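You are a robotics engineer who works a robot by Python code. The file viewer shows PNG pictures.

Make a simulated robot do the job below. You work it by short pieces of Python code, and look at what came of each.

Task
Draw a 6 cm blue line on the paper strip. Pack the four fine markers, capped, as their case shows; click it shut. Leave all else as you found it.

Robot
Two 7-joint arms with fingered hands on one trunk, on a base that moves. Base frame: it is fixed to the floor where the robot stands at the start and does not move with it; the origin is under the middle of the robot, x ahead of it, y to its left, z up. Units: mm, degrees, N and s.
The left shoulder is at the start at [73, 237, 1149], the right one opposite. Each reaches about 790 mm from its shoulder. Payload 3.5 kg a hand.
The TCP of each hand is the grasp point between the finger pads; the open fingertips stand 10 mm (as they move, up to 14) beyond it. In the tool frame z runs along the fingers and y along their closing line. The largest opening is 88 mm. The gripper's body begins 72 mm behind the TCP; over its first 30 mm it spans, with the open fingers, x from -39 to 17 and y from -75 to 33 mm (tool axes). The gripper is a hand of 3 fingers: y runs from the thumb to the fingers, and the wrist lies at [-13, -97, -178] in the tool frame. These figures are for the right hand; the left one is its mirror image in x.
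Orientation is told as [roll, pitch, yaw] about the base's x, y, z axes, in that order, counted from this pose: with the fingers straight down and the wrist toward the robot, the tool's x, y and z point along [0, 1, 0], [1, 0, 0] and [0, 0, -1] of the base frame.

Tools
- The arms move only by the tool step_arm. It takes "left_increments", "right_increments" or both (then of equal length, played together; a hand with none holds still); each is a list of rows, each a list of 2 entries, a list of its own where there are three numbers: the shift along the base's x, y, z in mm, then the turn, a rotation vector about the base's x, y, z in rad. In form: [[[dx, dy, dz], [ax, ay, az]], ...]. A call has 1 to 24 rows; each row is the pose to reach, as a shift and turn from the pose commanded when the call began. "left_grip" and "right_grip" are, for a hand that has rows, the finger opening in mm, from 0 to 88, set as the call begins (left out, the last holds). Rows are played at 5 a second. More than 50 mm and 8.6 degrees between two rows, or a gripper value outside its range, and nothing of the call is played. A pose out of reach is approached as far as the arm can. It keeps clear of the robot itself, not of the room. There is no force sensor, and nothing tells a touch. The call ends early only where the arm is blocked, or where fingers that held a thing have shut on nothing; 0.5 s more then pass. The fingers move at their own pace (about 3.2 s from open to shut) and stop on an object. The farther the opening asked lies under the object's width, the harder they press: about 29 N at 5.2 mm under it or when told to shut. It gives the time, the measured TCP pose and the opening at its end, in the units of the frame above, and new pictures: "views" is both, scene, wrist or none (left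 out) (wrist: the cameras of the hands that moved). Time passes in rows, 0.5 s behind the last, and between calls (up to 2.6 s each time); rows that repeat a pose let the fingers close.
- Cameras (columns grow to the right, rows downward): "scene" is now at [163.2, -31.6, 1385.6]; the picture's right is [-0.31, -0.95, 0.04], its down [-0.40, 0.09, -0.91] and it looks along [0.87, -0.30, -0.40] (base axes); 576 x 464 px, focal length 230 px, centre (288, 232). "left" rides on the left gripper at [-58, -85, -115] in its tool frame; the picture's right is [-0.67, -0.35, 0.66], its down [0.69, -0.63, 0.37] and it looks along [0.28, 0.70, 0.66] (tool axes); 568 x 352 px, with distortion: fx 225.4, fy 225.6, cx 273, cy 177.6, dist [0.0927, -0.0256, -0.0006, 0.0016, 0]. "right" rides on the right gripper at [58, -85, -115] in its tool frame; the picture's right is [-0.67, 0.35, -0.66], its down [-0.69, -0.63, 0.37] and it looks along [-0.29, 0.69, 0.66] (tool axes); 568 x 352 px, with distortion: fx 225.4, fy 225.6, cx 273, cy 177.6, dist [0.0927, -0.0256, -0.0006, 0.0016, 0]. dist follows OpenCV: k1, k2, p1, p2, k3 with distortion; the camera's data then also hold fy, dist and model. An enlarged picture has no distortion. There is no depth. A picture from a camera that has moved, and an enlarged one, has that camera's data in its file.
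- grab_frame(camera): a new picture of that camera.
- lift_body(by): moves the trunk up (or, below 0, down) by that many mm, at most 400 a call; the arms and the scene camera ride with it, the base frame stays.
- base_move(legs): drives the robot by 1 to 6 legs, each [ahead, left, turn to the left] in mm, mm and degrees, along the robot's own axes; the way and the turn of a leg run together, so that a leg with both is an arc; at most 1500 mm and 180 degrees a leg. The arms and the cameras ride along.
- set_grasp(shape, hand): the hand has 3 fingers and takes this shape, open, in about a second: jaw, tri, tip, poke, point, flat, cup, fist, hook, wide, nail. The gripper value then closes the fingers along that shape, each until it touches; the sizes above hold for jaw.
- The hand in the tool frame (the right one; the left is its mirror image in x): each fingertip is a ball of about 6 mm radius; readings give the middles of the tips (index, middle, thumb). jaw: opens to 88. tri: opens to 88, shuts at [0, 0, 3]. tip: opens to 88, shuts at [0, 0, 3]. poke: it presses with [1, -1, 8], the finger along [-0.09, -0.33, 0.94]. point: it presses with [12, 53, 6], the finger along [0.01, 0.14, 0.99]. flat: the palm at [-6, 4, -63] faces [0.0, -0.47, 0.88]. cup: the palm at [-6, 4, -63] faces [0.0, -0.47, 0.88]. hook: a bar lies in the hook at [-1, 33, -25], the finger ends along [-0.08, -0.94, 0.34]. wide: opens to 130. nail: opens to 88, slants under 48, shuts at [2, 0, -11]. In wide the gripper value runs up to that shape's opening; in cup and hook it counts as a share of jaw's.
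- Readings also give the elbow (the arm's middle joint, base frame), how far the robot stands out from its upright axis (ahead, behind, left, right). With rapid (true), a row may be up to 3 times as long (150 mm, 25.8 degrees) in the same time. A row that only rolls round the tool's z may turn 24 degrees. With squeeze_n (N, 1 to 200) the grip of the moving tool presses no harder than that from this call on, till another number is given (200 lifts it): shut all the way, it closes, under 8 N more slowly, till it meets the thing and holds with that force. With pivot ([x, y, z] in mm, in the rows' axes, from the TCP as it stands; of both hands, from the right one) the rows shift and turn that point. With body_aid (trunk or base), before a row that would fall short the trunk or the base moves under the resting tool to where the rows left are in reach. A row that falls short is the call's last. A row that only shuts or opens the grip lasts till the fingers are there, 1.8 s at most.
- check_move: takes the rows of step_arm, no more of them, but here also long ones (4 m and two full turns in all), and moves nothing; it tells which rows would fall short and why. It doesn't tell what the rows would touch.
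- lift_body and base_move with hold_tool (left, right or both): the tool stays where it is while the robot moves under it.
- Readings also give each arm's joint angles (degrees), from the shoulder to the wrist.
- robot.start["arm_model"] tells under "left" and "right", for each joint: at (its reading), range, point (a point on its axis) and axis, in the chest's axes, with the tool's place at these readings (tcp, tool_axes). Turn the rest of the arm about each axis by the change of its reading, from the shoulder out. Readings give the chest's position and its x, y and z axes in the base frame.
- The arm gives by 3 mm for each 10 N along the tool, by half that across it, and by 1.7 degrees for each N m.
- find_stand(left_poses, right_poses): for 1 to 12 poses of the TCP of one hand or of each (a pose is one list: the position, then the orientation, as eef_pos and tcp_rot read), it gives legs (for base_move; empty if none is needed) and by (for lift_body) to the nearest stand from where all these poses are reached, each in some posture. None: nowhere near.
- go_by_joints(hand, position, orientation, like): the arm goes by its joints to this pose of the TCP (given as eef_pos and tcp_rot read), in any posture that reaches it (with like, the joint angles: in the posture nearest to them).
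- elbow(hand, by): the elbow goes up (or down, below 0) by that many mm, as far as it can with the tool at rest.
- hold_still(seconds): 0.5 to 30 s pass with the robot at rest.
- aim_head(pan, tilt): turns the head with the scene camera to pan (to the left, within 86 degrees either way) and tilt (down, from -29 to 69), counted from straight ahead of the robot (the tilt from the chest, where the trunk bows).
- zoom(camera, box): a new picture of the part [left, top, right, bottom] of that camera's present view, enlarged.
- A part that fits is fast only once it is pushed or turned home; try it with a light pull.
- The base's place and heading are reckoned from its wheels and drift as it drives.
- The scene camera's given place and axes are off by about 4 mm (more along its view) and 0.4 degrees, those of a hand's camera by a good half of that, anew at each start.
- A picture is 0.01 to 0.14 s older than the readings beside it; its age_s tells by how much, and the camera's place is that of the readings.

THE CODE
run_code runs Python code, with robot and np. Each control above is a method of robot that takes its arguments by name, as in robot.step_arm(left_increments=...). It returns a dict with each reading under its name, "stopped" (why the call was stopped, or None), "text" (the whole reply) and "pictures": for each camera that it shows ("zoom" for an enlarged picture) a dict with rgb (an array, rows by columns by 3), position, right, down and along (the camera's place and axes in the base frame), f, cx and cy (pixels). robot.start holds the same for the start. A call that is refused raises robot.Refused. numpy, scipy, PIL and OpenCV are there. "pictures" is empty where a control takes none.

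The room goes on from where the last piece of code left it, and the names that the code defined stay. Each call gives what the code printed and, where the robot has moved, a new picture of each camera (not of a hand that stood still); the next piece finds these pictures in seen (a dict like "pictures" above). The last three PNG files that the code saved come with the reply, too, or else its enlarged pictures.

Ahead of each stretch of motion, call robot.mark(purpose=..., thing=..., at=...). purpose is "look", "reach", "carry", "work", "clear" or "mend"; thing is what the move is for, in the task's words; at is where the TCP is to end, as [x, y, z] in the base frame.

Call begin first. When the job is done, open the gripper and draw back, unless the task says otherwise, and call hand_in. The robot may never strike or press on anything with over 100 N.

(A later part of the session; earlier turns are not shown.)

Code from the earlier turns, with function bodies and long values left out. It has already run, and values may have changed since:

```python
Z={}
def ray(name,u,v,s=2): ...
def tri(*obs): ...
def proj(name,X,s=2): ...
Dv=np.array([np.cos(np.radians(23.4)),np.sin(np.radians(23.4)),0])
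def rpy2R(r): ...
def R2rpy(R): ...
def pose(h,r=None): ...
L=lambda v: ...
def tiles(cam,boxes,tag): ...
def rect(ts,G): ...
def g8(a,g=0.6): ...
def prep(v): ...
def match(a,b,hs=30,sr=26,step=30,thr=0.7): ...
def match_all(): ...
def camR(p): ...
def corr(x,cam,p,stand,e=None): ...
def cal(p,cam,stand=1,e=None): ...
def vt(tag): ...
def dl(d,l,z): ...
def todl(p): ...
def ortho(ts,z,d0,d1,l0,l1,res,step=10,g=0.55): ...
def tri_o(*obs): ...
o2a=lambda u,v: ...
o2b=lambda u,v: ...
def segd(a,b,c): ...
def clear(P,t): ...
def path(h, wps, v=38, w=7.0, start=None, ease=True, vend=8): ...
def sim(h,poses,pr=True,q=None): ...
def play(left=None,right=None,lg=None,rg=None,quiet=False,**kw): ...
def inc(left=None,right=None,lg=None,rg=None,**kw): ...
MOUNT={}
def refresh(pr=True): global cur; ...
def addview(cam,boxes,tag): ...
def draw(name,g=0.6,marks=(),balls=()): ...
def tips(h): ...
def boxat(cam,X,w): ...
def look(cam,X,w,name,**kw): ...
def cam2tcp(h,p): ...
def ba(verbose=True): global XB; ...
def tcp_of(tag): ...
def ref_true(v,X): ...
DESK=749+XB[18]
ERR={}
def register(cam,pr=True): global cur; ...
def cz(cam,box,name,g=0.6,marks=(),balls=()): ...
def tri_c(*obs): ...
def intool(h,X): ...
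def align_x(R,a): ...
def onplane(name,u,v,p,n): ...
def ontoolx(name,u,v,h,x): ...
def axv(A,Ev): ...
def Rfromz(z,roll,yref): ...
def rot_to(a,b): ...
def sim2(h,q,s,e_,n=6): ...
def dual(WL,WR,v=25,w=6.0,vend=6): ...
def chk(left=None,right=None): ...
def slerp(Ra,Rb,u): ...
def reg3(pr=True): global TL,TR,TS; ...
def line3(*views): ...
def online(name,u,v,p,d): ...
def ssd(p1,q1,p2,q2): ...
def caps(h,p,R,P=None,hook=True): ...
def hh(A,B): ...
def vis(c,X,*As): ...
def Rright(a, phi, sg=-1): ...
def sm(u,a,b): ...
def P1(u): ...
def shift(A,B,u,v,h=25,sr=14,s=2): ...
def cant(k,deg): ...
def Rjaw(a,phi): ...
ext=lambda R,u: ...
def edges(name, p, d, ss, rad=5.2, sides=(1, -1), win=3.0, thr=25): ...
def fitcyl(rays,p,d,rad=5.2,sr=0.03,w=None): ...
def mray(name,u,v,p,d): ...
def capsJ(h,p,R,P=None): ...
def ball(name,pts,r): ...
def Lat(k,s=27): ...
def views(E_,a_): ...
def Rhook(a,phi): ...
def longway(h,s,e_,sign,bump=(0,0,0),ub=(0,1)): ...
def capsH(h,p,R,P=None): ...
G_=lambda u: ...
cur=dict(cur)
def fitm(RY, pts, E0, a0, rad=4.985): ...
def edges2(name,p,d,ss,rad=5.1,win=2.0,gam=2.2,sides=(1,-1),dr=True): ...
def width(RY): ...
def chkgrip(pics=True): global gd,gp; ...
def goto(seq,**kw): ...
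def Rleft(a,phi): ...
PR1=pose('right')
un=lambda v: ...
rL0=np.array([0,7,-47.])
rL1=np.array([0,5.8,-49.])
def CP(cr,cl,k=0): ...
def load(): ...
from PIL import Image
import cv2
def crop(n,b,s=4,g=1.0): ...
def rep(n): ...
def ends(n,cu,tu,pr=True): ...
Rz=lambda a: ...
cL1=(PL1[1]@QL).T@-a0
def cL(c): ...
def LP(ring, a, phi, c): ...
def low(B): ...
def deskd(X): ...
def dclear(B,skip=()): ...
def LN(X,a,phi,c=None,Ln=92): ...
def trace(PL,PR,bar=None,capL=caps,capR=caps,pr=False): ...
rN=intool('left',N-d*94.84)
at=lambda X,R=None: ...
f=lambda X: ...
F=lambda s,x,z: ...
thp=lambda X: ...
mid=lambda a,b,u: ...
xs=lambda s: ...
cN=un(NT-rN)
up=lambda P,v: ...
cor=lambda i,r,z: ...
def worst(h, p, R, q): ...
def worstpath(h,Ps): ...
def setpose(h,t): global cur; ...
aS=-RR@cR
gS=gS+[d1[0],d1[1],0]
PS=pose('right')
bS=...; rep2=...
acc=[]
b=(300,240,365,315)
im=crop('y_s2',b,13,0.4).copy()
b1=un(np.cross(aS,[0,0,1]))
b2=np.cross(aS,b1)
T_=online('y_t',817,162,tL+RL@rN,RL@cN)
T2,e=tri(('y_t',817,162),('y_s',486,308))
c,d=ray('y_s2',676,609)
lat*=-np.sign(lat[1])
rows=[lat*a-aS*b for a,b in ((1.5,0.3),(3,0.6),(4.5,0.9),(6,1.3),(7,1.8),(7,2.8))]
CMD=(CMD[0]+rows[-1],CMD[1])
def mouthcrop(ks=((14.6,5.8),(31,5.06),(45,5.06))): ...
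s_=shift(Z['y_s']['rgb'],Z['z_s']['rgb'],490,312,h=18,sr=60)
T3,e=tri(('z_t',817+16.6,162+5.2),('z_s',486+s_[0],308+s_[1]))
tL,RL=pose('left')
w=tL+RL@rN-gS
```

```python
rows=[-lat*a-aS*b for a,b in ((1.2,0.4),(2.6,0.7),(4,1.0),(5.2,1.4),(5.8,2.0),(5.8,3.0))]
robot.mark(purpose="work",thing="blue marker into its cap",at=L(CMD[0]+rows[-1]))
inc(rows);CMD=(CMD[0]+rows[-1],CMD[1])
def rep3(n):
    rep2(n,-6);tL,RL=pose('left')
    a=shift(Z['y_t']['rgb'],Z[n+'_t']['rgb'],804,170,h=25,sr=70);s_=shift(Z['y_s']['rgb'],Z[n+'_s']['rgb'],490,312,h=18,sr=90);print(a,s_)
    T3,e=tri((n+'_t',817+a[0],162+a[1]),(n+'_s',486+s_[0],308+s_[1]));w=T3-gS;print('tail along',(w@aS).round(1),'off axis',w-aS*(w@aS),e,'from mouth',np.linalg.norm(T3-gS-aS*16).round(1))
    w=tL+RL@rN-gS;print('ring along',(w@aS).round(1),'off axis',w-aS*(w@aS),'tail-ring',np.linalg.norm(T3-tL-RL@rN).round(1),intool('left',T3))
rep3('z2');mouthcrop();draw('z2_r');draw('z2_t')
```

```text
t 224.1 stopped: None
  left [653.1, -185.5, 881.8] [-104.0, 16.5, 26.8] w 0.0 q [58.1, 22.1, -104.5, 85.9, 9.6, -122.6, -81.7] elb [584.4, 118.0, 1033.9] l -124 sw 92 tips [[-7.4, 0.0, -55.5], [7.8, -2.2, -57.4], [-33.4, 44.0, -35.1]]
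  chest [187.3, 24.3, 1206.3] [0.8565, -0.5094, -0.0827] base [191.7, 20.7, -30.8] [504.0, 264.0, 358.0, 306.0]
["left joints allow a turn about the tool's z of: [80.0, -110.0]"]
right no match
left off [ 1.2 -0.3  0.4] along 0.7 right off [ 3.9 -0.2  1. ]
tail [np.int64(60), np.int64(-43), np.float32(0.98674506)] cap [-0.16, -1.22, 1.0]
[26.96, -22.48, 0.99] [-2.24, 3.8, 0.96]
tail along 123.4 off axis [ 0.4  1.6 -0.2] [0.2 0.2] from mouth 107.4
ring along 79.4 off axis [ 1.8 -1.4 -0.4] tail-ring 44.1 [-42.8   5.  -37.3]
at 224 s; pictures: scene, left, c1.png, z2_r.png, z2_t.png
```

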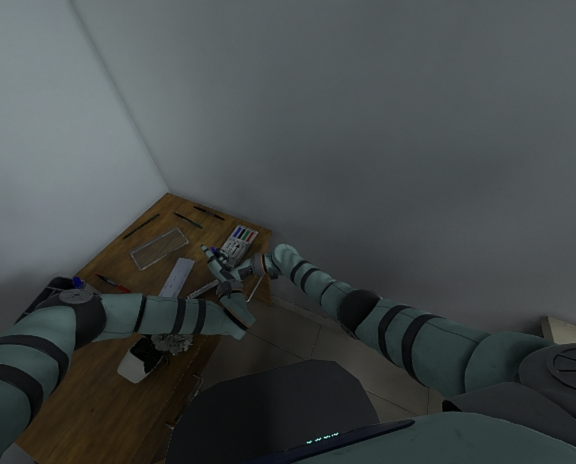

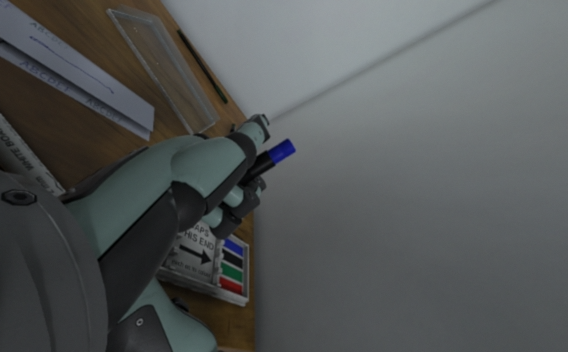

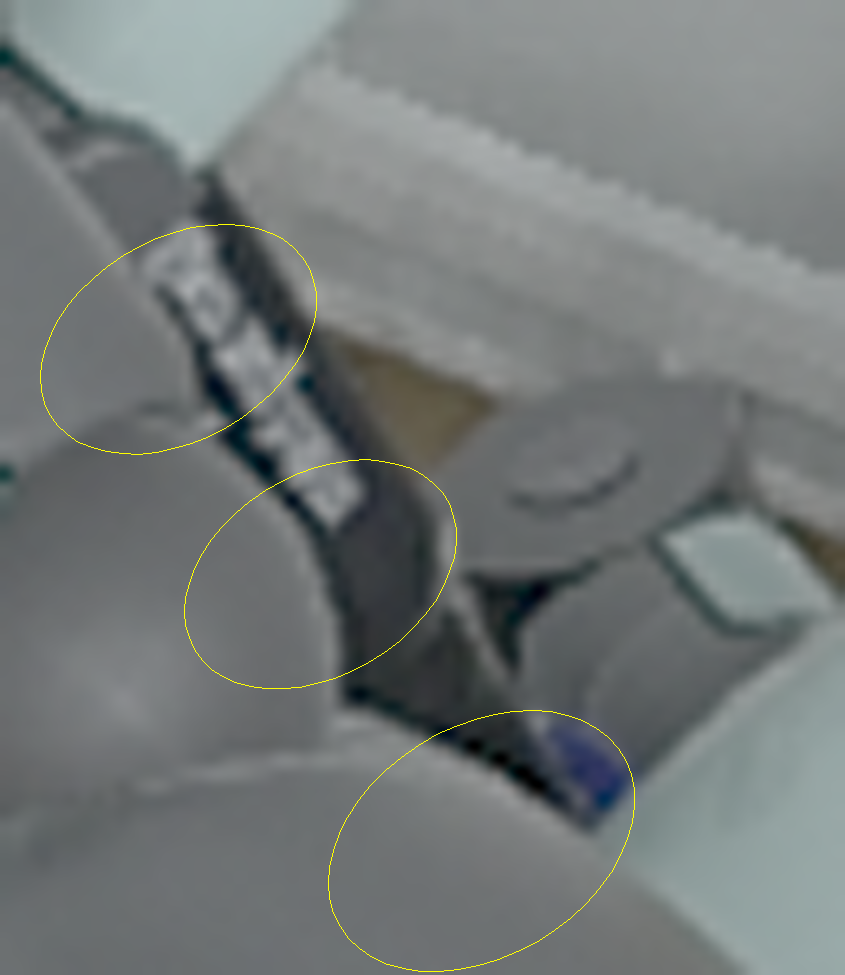

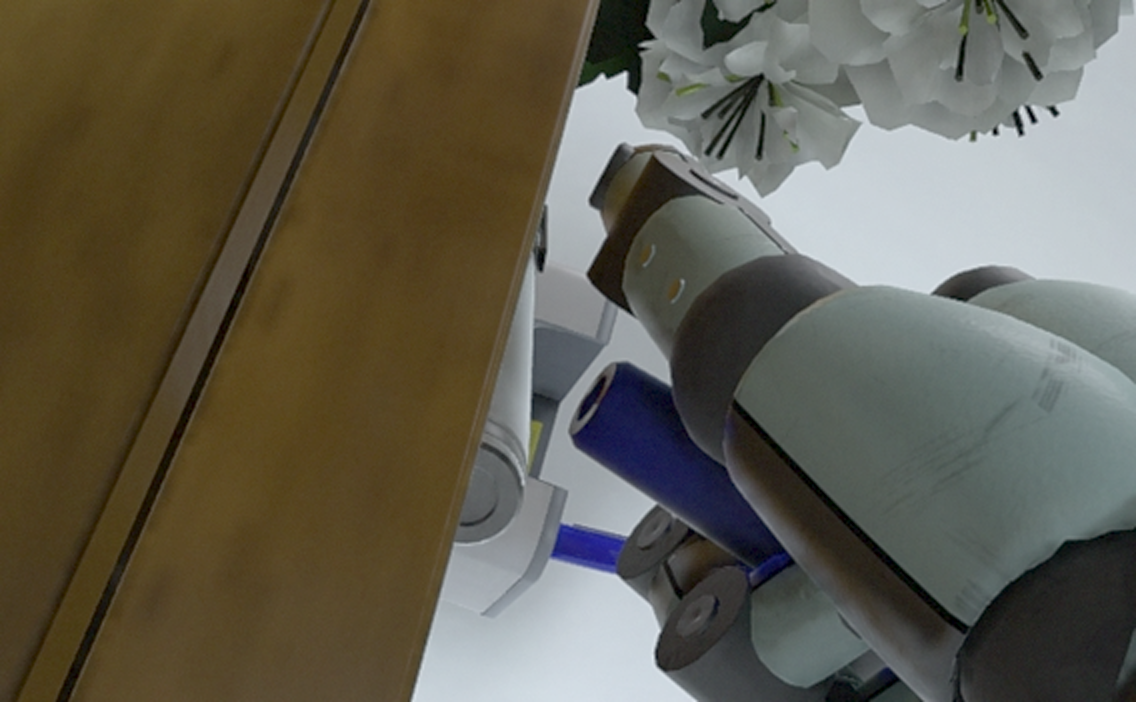

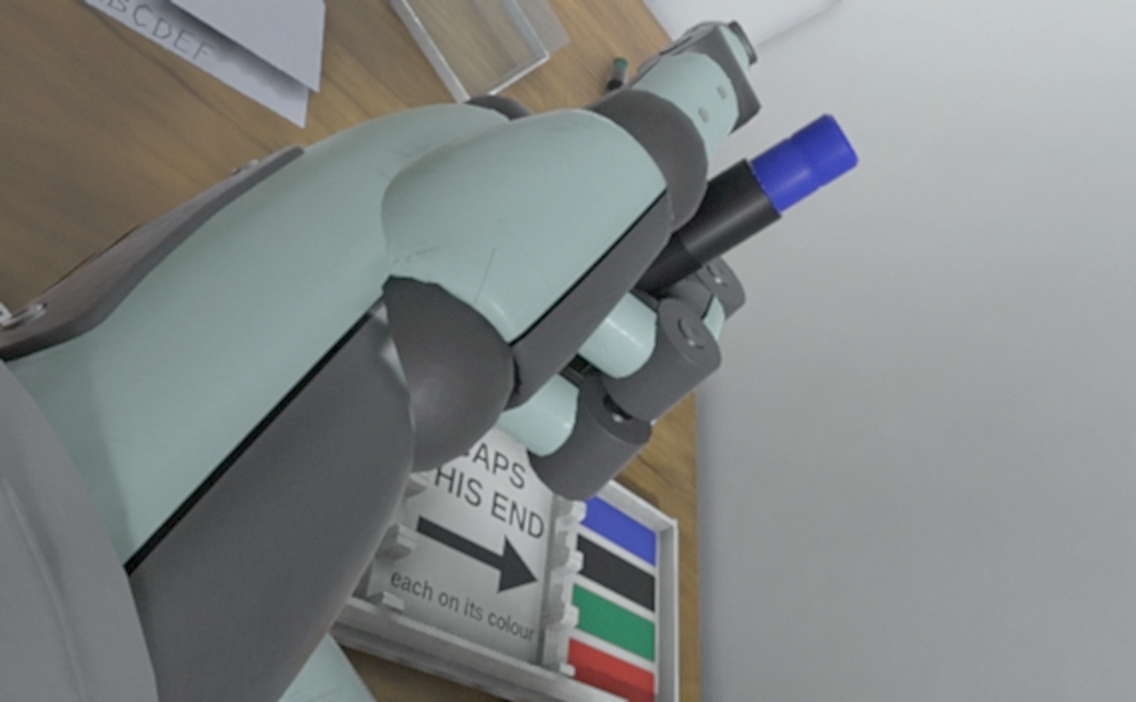

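```python
rg0=CMD[0]+CMD[1]@rN;k0=(rg0-gS)@aS;g0=rg0-aS*k0;print(k0,g0-gS)
def cmdpose():
    setpose('left',CMD[0]);cur['left_tcp_rot']=L(R2rpy(CMD[1]));setpose('right',PS[0]);cur['right_tcp_rot']=L(R2rpy(PS[1]))
cmdpose()
Ec=LP(rg0,aS,33,0.62);rc=rL0+(rL1-rL0)*0.62
PL=[]
for u in (0.12,0.35,0.6,0.85,1):
    R=ext(Ec[1]@CMD[1].T,u)@CMD[1];PL.append((rg0-R@(rN+(rc-rN)*u),R))
PL+=[LP(g0+aS*(k0-k),aS,33,0.62) for k in (2,4.5,7)]
A,B=trace(PL,[],pr=True);worstpath('left',PL)
for k in (62,58,55,52):print(k,hh(A,caps('left',*LP(g0+aS*k,aS,33,1))))
chk(PL+[LP(g0+aS*k,aS,33,1) for k in (66,62,58,55,52,49,46)])
if chk(PL):
    robot.mark(purpose="work",thing="blue marker into its cap",at=L(PL[-1][0]))
    play(PL);CMD=PL[-1];rep2('z3',-12);mouthcrop();draw('z3_r');draw('z3_t')
```

```text
78.7532534834002 [ 0.8 -1.1 -0.1]
[42.0, 13.0, 17.0, 8.0, 0.0, 74.0, -0.0, -347.0, 93.0] ('palm', 'flange')
[42.0, 13.0, 25.0, 13.0, 0.0, 81.0, -0.0, -347.0, 93.0] ('palm', 'flange')
[43.0, 13.0, 34.0, 16.0, 0.0, 87.0, -0.0, -347.0, 94.0] ('palm', 'palm')
[43.0, 13.0, 43.0, 18.0, 0.0, 88.0, -0.0, -347.0, 95.0] ('palm', 'palm')
[43.0, 13.0, 49.0, 20.0, 0.0, 89.0, -0.0, -347.0, 96.0] ('palm', 'palm')
[43.0, 13.0, 48.0, 18.0, 0.0, 87.0, -0.0, -347.0, 96.0] ('palm', 'palm')
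[43.0, 13.0, 46.0, 16.0, 0.0, 85.0, -0.0, -347.0, 96.0] ('palm', 'palm')
[43.0, 13.0, 45.0, 13.0, 0.0, 82.0, -0.0, -347.0, 96.0] ('palm', 'palm')
8 rows; min [mL mR flowers hh bar deskL deskR elbR sw] [42.0, 13.0, 17.0, 8.0, 0.0, 74.0, -0.0, -347.0, 93.0] end [  64.   27. -104.   96.   22. -109.  -92.] [  38.   -2.  -23.   36.  128.  -71. -159.]
left [(93, 22, -120, (-13, 57)), (93, 23, -118, (-8, 57)), (94, 25, -115, (-3, 46)), (95, 26, -111, (0, 47)), (96, 27, -109, (2, 48)), (96, 27, -109, (1, 48)), (96, 27, -109, (1, 48)), (96, 26, -109, (0, 48))]
62 (np.float64(6.3557402912339995), 'palm', 'palm')
58 (np.float64(2.816894899035546), 'palm', 'palm')
55 (np.float64(0.1978704579388193), 'palm', 'palm')
52 (np.float64(-2.384740381496293), 'palm', 'palm')
['every row is in reach']
['every row is in reach']
t 226.0 stopped: None
  left [652.1, -189.2, 863.4] [-86.3, 27.0, 31.2] w 0.0 q [64.5, 26.9, -104.6, 96.7, 22.5, -109.8, -91.4] elb [610.3, 121.0, 1070.6] l -131 sw 96 tips [[-6.5, -1.4, -54.9], [7.6, -0.4, -56.5], [-41.0, 40.9, -34.6]]
  chest [187.3, 24.3, 1206.7] [0.8566, -0.5094, -0.0824] base [191.7, 20.7, -30.8] [514.0, 264.0, 369.0, 306.0]
["left joints allow a turn about the tool's z of: [150.0, -360.0]"]
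right no match
left off [ 0.9 -1.3  2.3] along 2.4 right off [ 3.  -1.6 -0.2]
tail [44.98, -47.41, 0.88] cap [-6.07, 3.04, 0.93]
at 226 s; pictures: scene, left, c1.png, z3_r.png, z3_t.png
```

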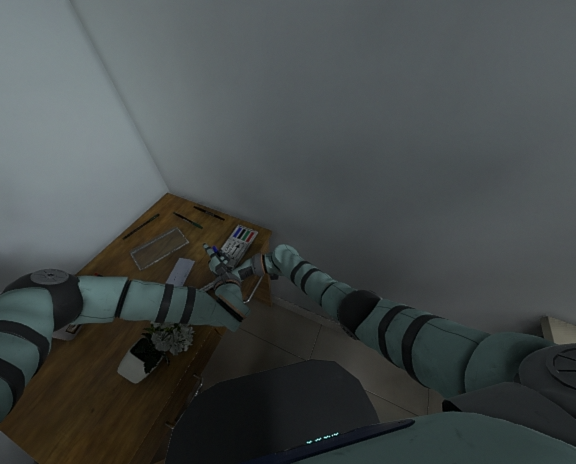

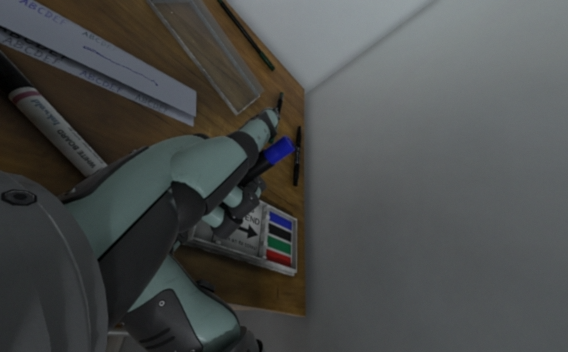

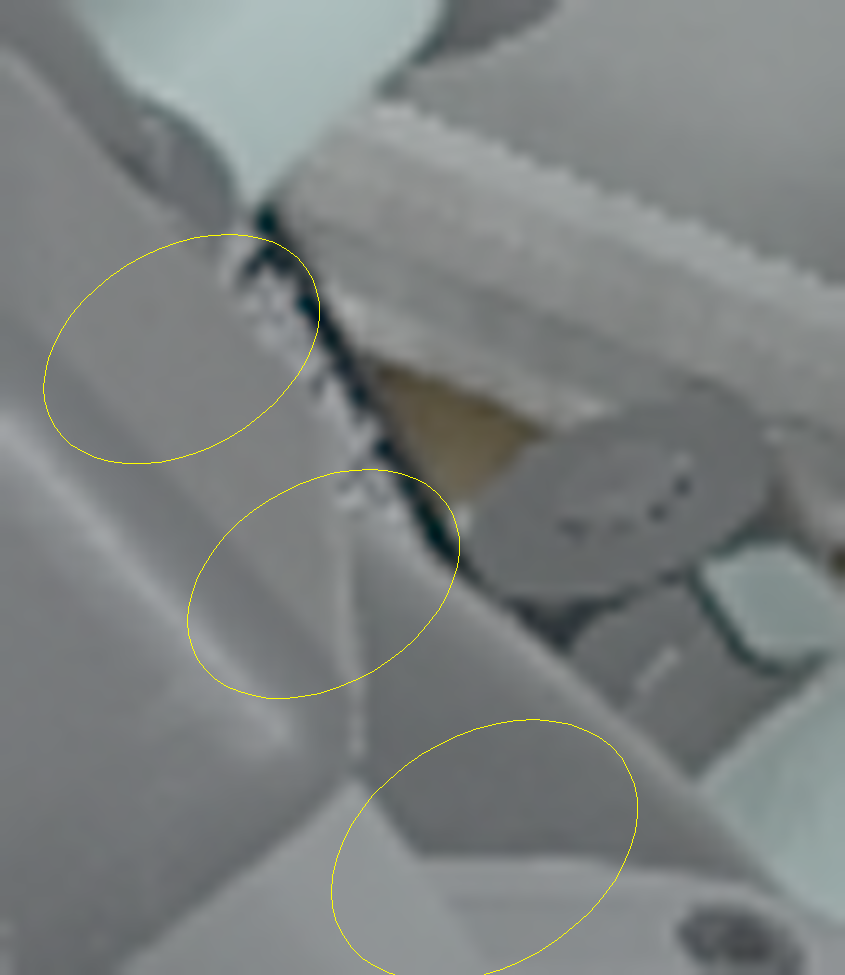

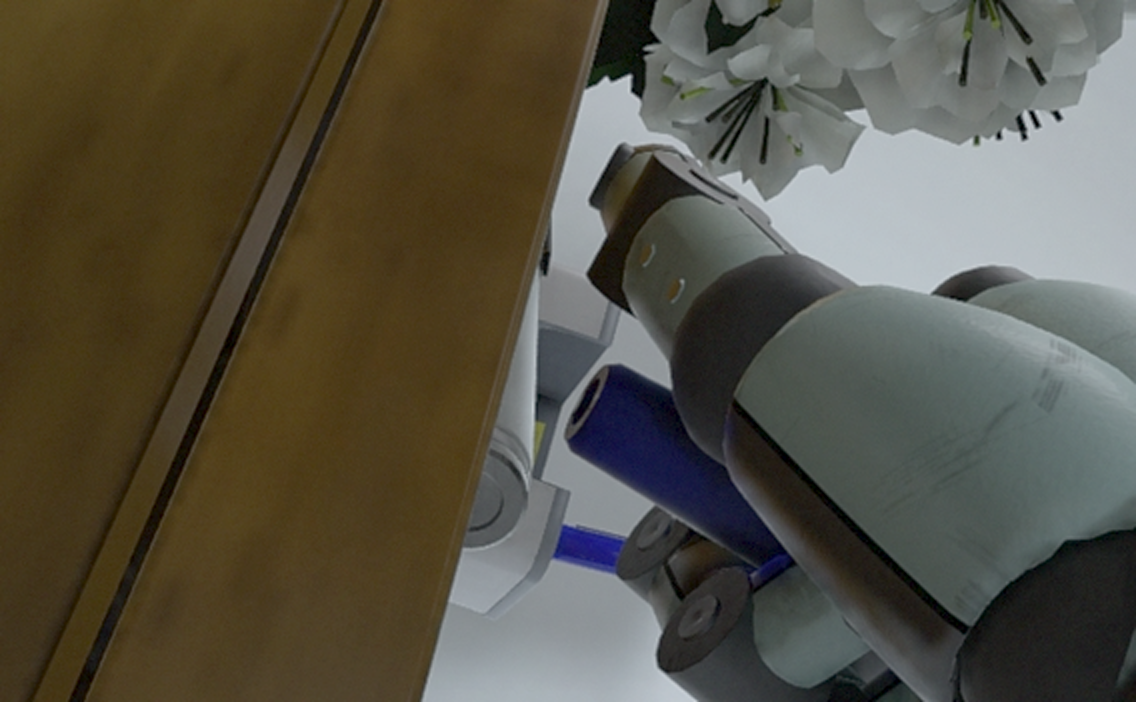

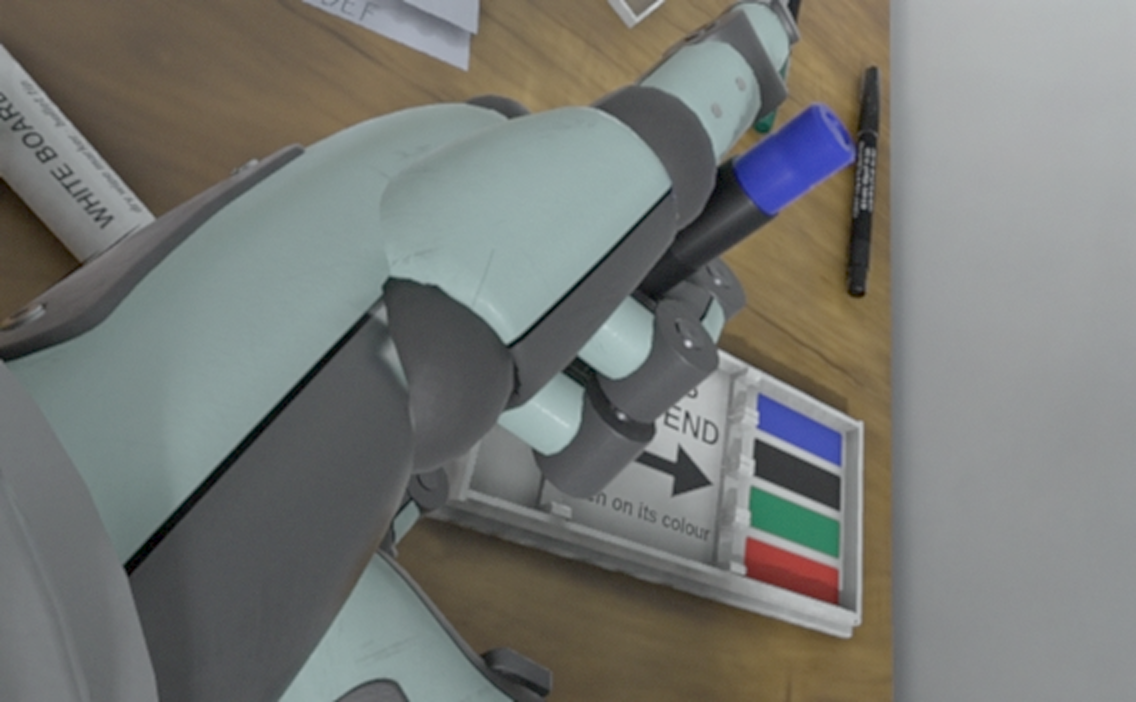

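```python
tL,RL=pose('left');rg=tL+RL@rc;T_=online('z3_t',833,133,rg,aS);print('tail-ring',(T_-rg)@aS,'tail along',(T_-gS)@aS)
print(ERR['left'][1]);register('left')
draw('z3_s',0.45,[T_,gS+aS*123.4,gS+aS*116.4])
c,d=ray('z3_r',606,0);c,d2=ray('z3_r',422,700);c0,e1=ray('x_r',600,0);c0,e2=ray('x_r',412,700)
print([(485-(PS[0]+PS[1]@MOUNT['right'][0])@Dv)/(dd@Dv)*dd[2] for dd in (d,d2,e1,e2)])
```

```text
tail-ring 45.445353318192716 tail along 119.59760909403357
[-0.2  0.5  0.3 -0.   0.2  0. ]
left reg n 509 e [-0.25  0.68  0.41 -0.02  0.16  0.02] res 0.07
  tcp [ 651.3 -187.5  864. ] dl [ 523.2 -430.8  864. ] [-86.2  27.1  31.2]
[np.float64(10.01193465286827), np.float64(10.347250086883292), np.float64(9.533696559551133), np.float64(9.563056039932496)]
at 226 s; pictures: z3_s.png
```

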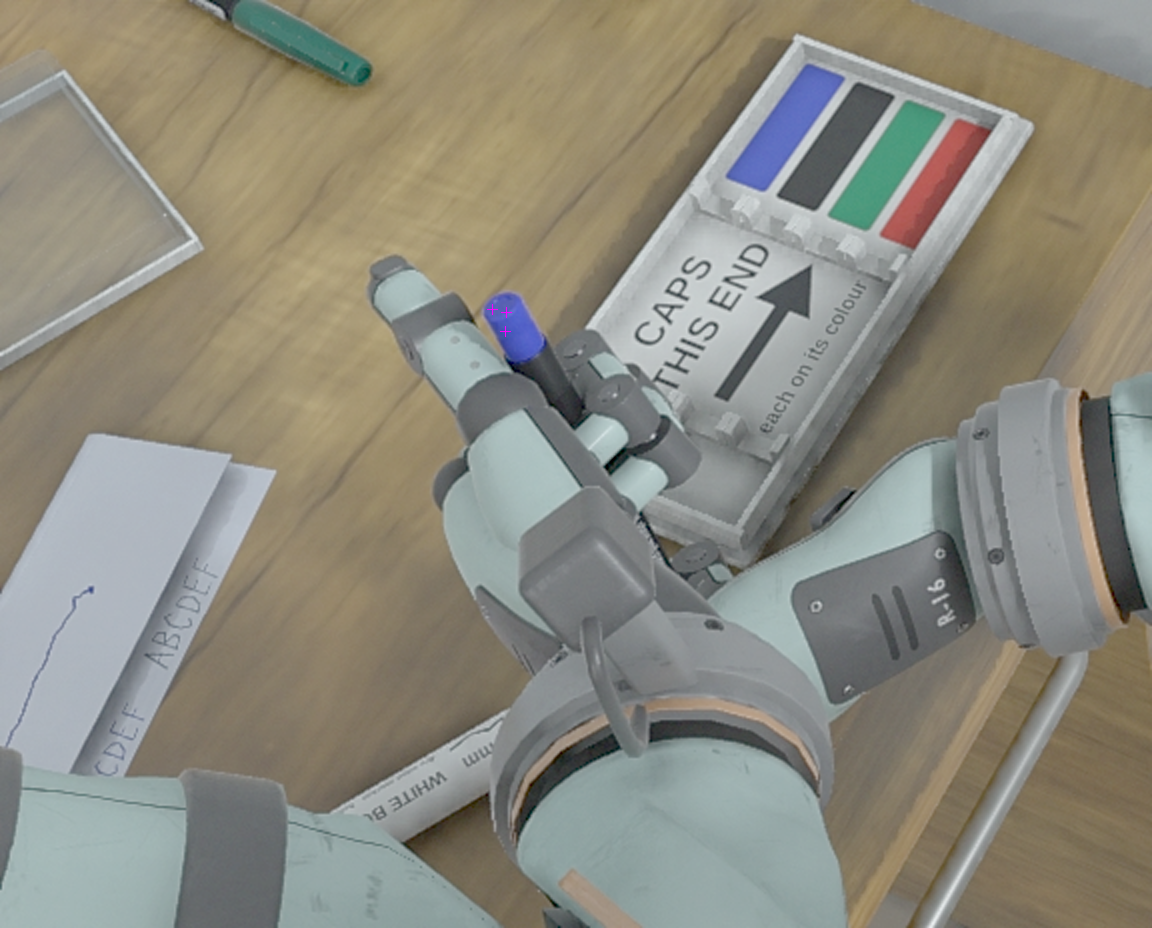

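```python
cmdpose();kk=k0-7;dz=np.array([0,0,-3.5])
seq=[(0.72,0,0.2),(0.85,0.5,0.6),(0.9,3,1),(0.9,6,1),(0.9,9,1),(0.9,12,1)]
PL=[up(LP(g0+aS*(kk-k),aS,33,c),dz*u) for c,k,u in seq];PR=[up(PS,dz*u) for c,k,u in seq]
A,B=trace(PL,PR);worstpath('left',PL[-1:])
if chk(PL,PR):
    robot.mark(purpose="work",thing="blue marker into its cap",at=L(PL[-1][0]))
    play(PL,PR);CMD=PL[-1];PS=PR[-1];gS=gS+dz;g0=g0+dz;kk-=12;rep2('z4',-19)
    print('desk at k',-(gS[2]-DESK-1)/aS[2])
```

```text
6 rows; min [mL mR flowers hh bar deskL deskR elbR sw] [42.0, 12.0, 45.0, 4.0, 0.0, 68.0, -4.0, -347.0, 97.0] end [  65.   27. -105.   96.   24. -102.  -91.] [  39.   -3.  -22.   33.  129.  -71. -160.]
left [(97, 26, -102, (0, 49))]
['every row is in reach']
t 227.7 stopped: None
  left [649.7, -189.4, 846.3] [-82.2, 32.6, 33.1] w 0.0 q [65.0, 27.3, -104.6, 96.7, 24.1, -103.2, -92.0] elb [613.7, 120.4, 1073.7] l -133 sw 97 tips [[-6.2, -0.7, -55.9], [7.6, -0.4, -56.5], [-41.0, 40.9, -34.6]]
  right [661.7, -134.6, 770.3] [-68.4, -14.5, 104.5] w 0.0 q [39.3, -1.7, -26.3, 34.6, 132.1, -69.3, -160.9] elb [285.3, -259.6, 967.7] l -352 sw 21 tips [[6.0, -0.8, -54.8], [-8.6, -1.7, -57.0], [39.7, 41.6, -36.5]]
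  chest [187.3, 24.3, 1206.2] [0.8565, -0.5094, -0.0828] base [191.7, 20.7, -30.8] [515.0, 264.0, 371.0, 305.0]
["left joints allow a turn about the tool's z of: [150.0, -360.0]", "right joints allow a turn about the tool's z of: [20.0, -90.0]"]
right no match
left off [ 1.  -0.9  1.6] along 1.8 right off [ 3.3 -2.1  0.3]
tail [np.int64(-60), np.int64(-38), np.float32(0.59652096)] cap [104.98, -80.04, 0.85]
desk at k -39.25542270399086
at 228 s; pictures: scene, right, left, z4_s.png, z4_r.png, z4_t.png
```

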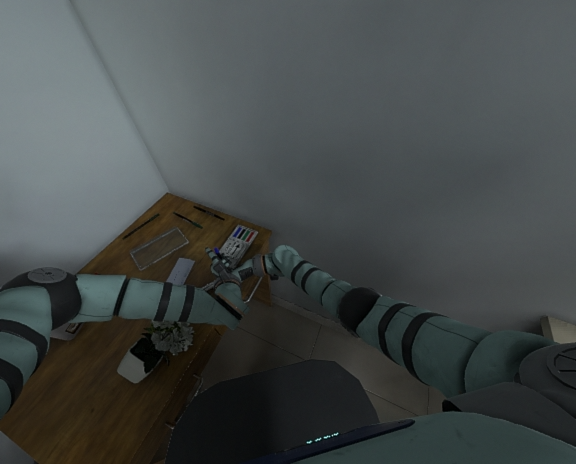

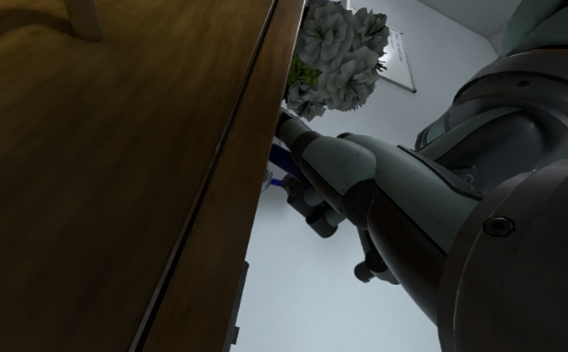

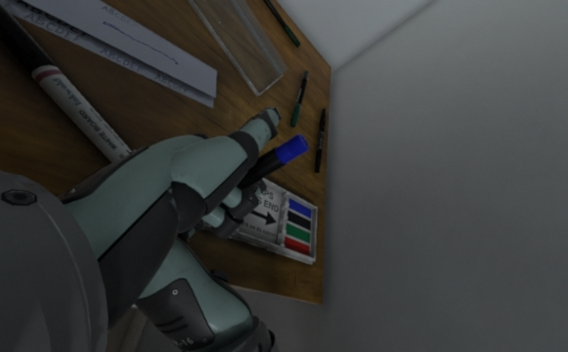

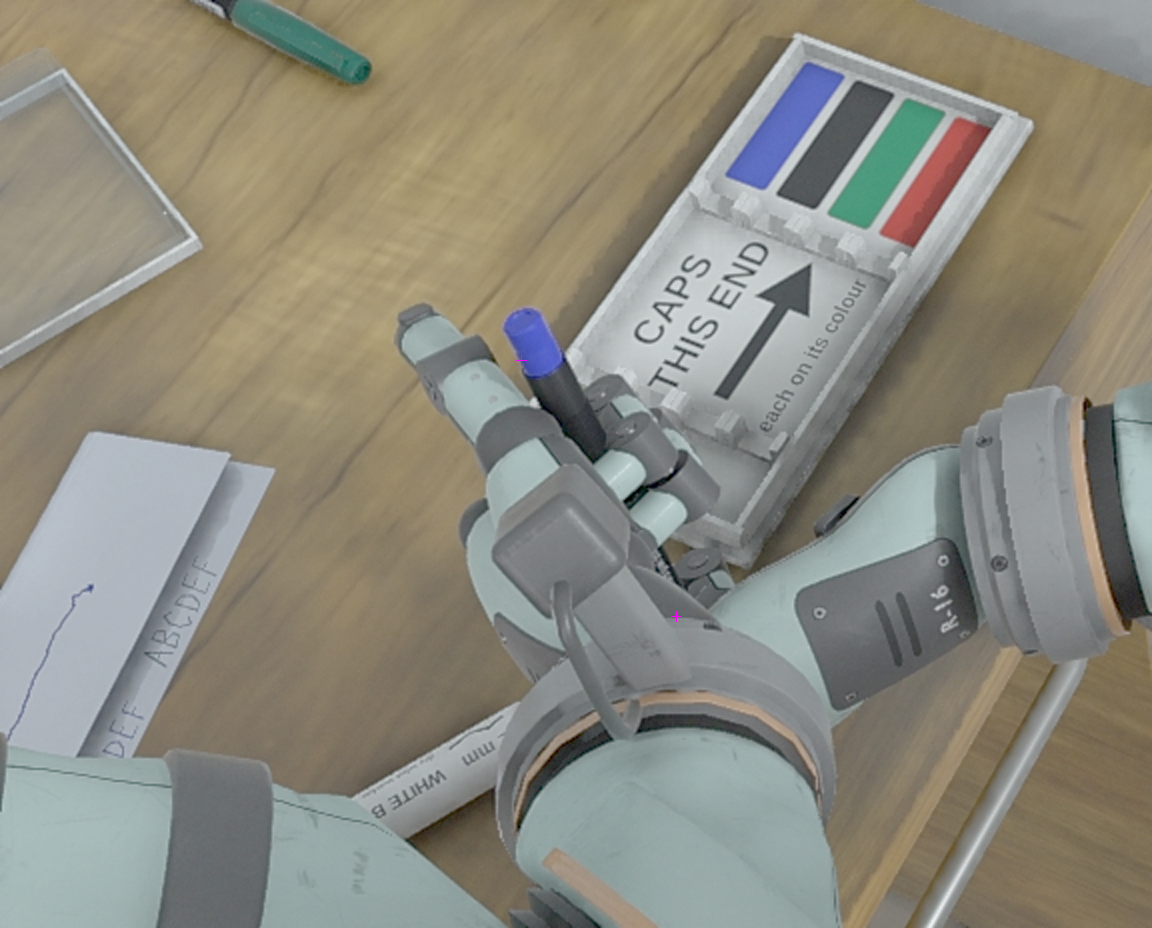

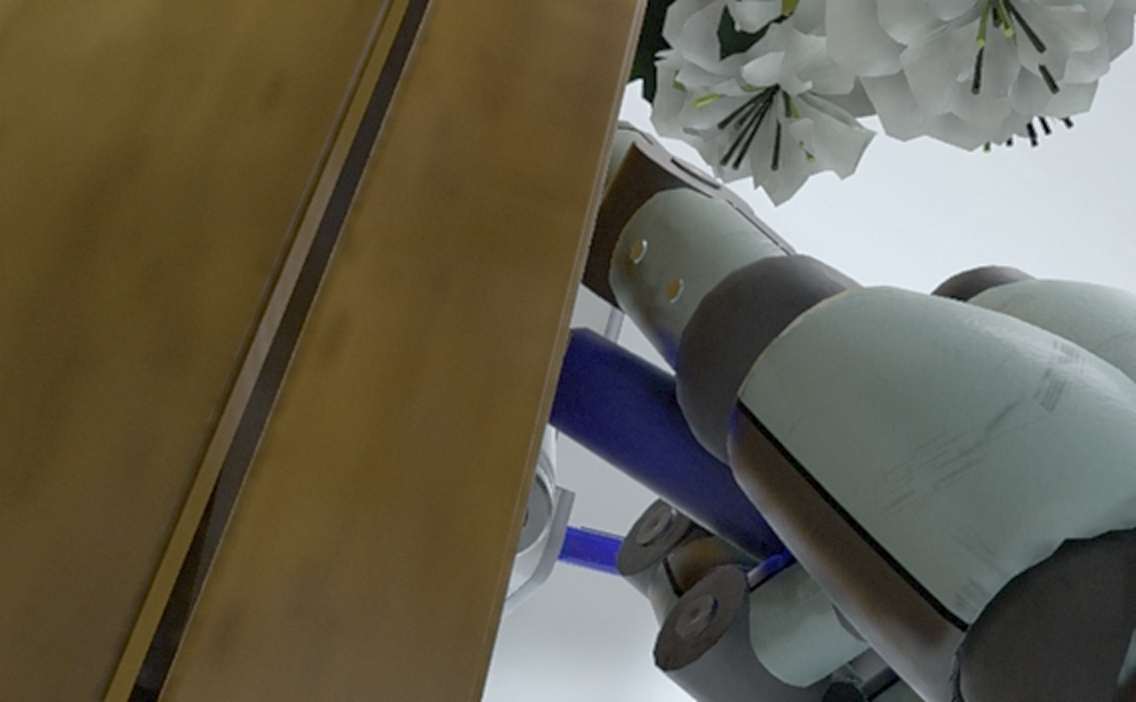

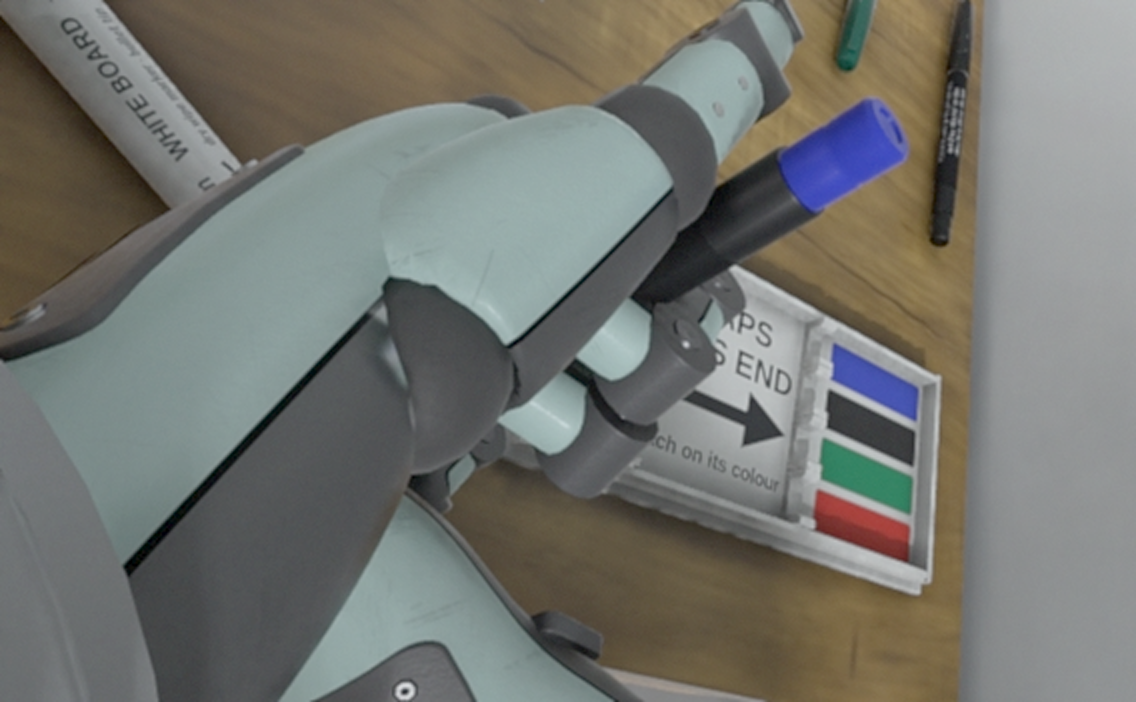

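```python
tL,RL=pose('left');rc=rL0+(rL1-rL0)*.9;rg=tL+RL@rc
T_,e=tri(('z4_t',888,128),('z4_s',524,323));w=T_-gS;print('tail along',w@aS,'off',w-aS*(w@aS),e,'tail-ring',np.linalg.norm(T_-rg),'ring off',(rg-gS)-aS*((rg-gS)@aS),(rg-gS)@aS)
bd=un(T_-rg);print('barrel dir in left',-RL.T@bd*100,'cL1',cL1*100,'at mouth off',(rg-bd*((rg-gS)@aS-11))-gS-aS*11)
mouthcrop(((11,5.8),(31,5.06),(45,5.06)))
Image.fromarray(crop('z4_t',(170,200,290,300),9,0.4)).save('c2.png')
look('left',gS+aS*12,95,'z4_m',marks=[gS+aS*11],g=0.4)
```

```text
tail along 113.75632806944927 off [ 4.4 -4.9 -0.9] [0.2 0.2] tail-ring 52.0739372032843 ring off [ 1.4 -2.  -0.3] 61.85015200148372
barrel dir in left [94.9 31.3 -4.1] cL1 [92.3 38.1  5. ] at mouth off [-1.4  0.8  0.5]
at 228 s; pictures: c1.png, c2.png, z4_m.png
```

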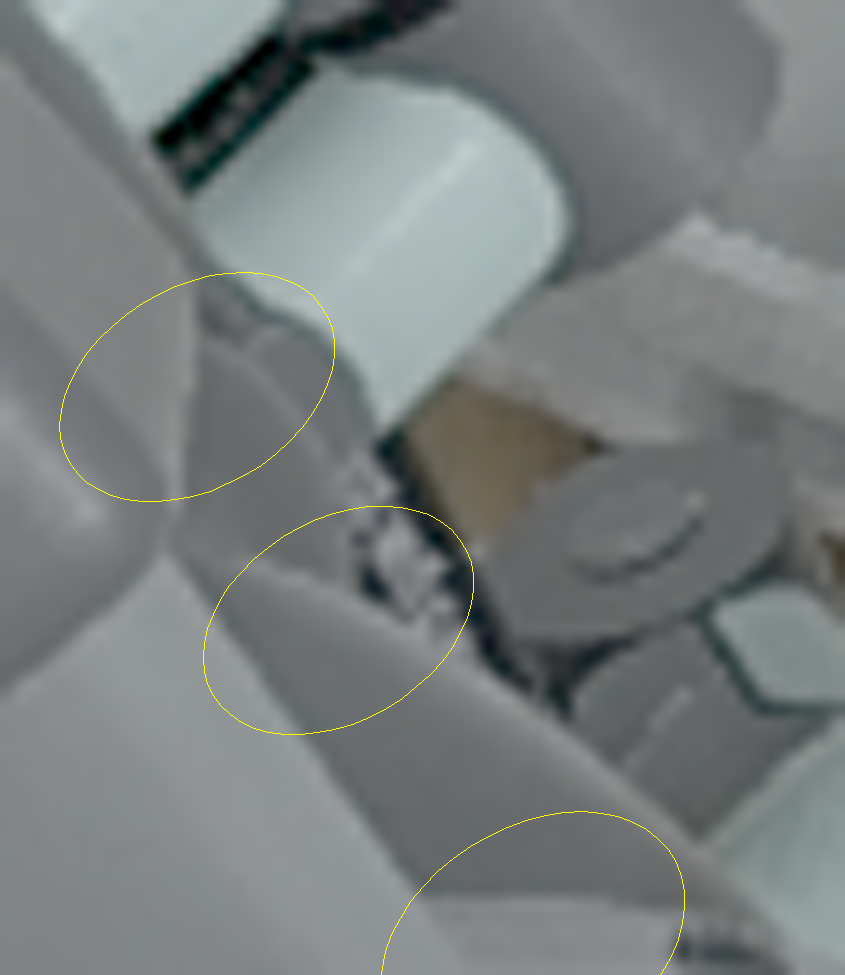

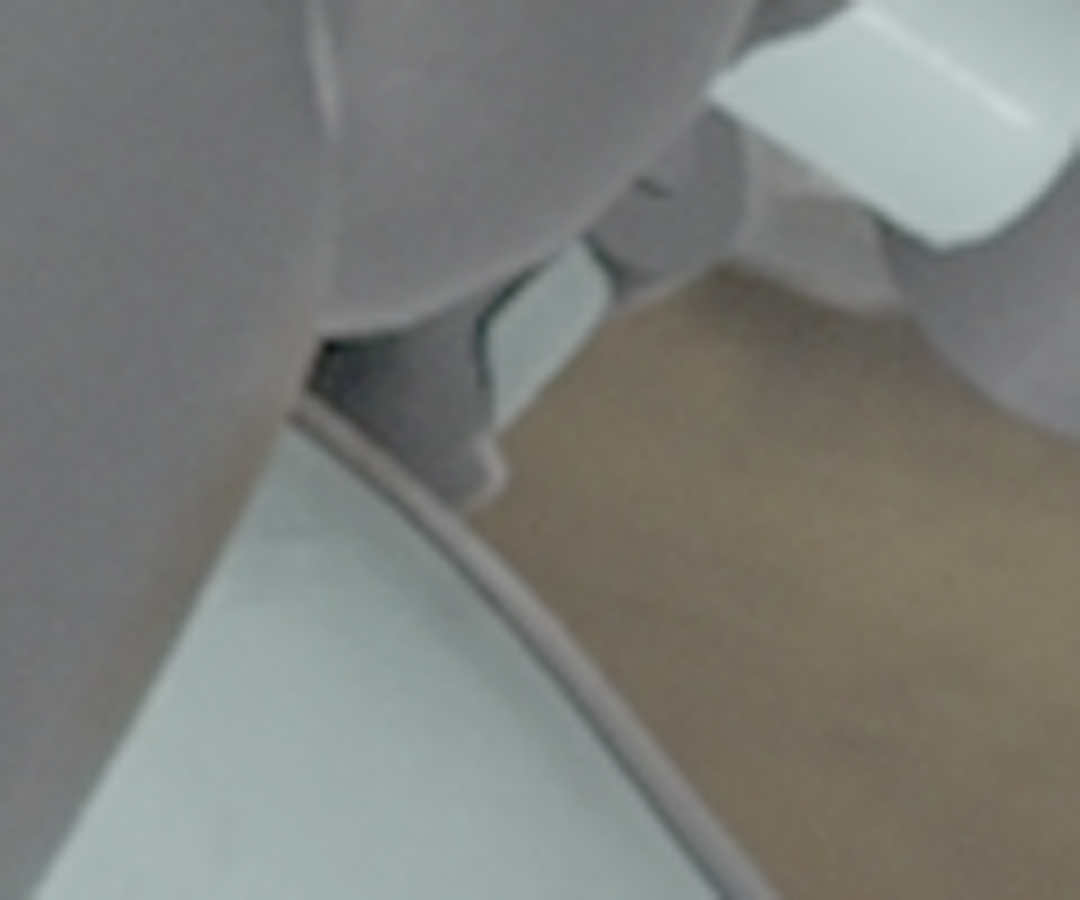

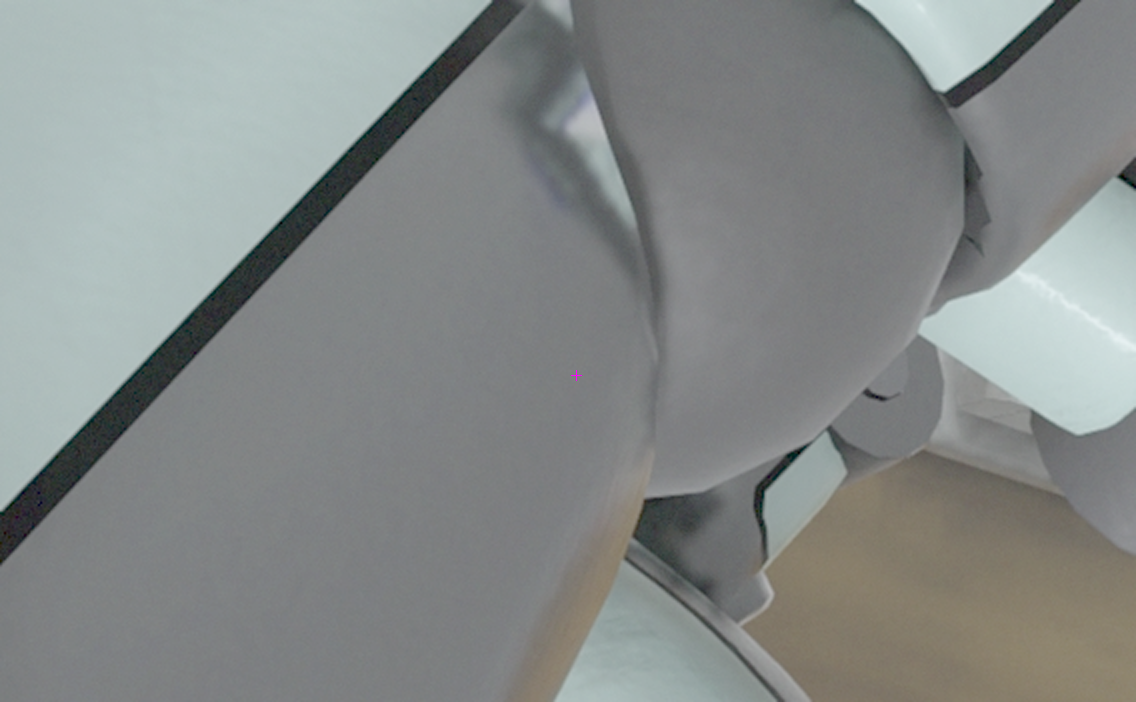

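```python
def tritool(obs):
    A=np.zeros((3,3));b=np.zeros(3);Rr=[]
    for (n,u,v),(t,R) in obs:
        c,d=ray(n,u,v);c=R.T@(c-t);d=R.T@d;M=np.eye(3)-np.outer(d,d);A+=M;b+=M@c;Rr.append((c,M))
    x=np.linalg.solve(A,b);return x,np.array([np.linalg.norm(M@(x-c)) for c,M in Rr])
Pf=(np.array([668.9,-126.4,860.5]),rpy2R([-68.2,-14.6,118.5]))
Rc=PR1[1]@cv2.Rodrigues(np.radians([0.35,0.92,-0.22]))[0];Pc=(PR1[0]+Rc@np.array([-3.21,1.62,-0.61]),Rc)
Px=up(PS,-dz);SCW={}
for k,a,b,c in (('A',(783,313),(705,366),(813,601)),('B',(875,473),(839,450),(845,685)),('C',(988,197),(799,224),(937,549)),('D',(1050,349),(921,313),(960,621))):
    SCW[k],e=tritool([(('f_c',*a),Pf),(('c_s',*b),Pc),(('x_s',*c),Px)]+([(('z4_t',404,690),PS)] if k=='A' else []));print(k,SCW[k],e)
nP_=un(np.cross(SCW['D']-SCW['A'],SCW['C']-SCW['B']));print('normal',nP_*100)
print('knuckle',tritool([(('f_c',535,514),Pf),(('c_s',644,578),Pc),(('r_s',570,556),up(Px,[0,0,6]))]))
print('pip',tritool([(('f_c',370,398),Pf),(('r_s',507,457),up(Px,[0,0,6]))]))
look('left',PS[0]+PS[1]@np.array([-22,-10,-85]),170,'z4_p',marks=[PS[0]+PS[1]@np.array([-24,y,z]) for y,z in ((15,-72),(0,-75),(-10,-82),(-20,-88),(-10,-72))])
draw('f_c',0.6,[Pf[0]+Pf[1]@np.array([-22,y,z]) for y,z in ((15,-72),(0,-75),(-10,-82),(-20,-88),(-10,-72))])
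```

```text
A [-20.6   0.7 -93.5] [0.2 0.4 0.9 0.6]
B [  4.9  -0.3 -93.4] [0.4 0.3 0.6]
C [ -20.3  -26.1 -109.1] [0.4 0.3 0.7]
D [   4.7  -28.7 -105.8] [0.5 0.3 0.6]
normal [  9.1  45.1 -88.8]
knuckle (array([ -8.6,  27.3, -63.9]), array([0.6, 0.1, 0.7]))
pip (array([-15.2,  10.7, -27.5]), array([0.1, 0.1]))
at 228 s; pictures: z4_p.png, f_c.png
```

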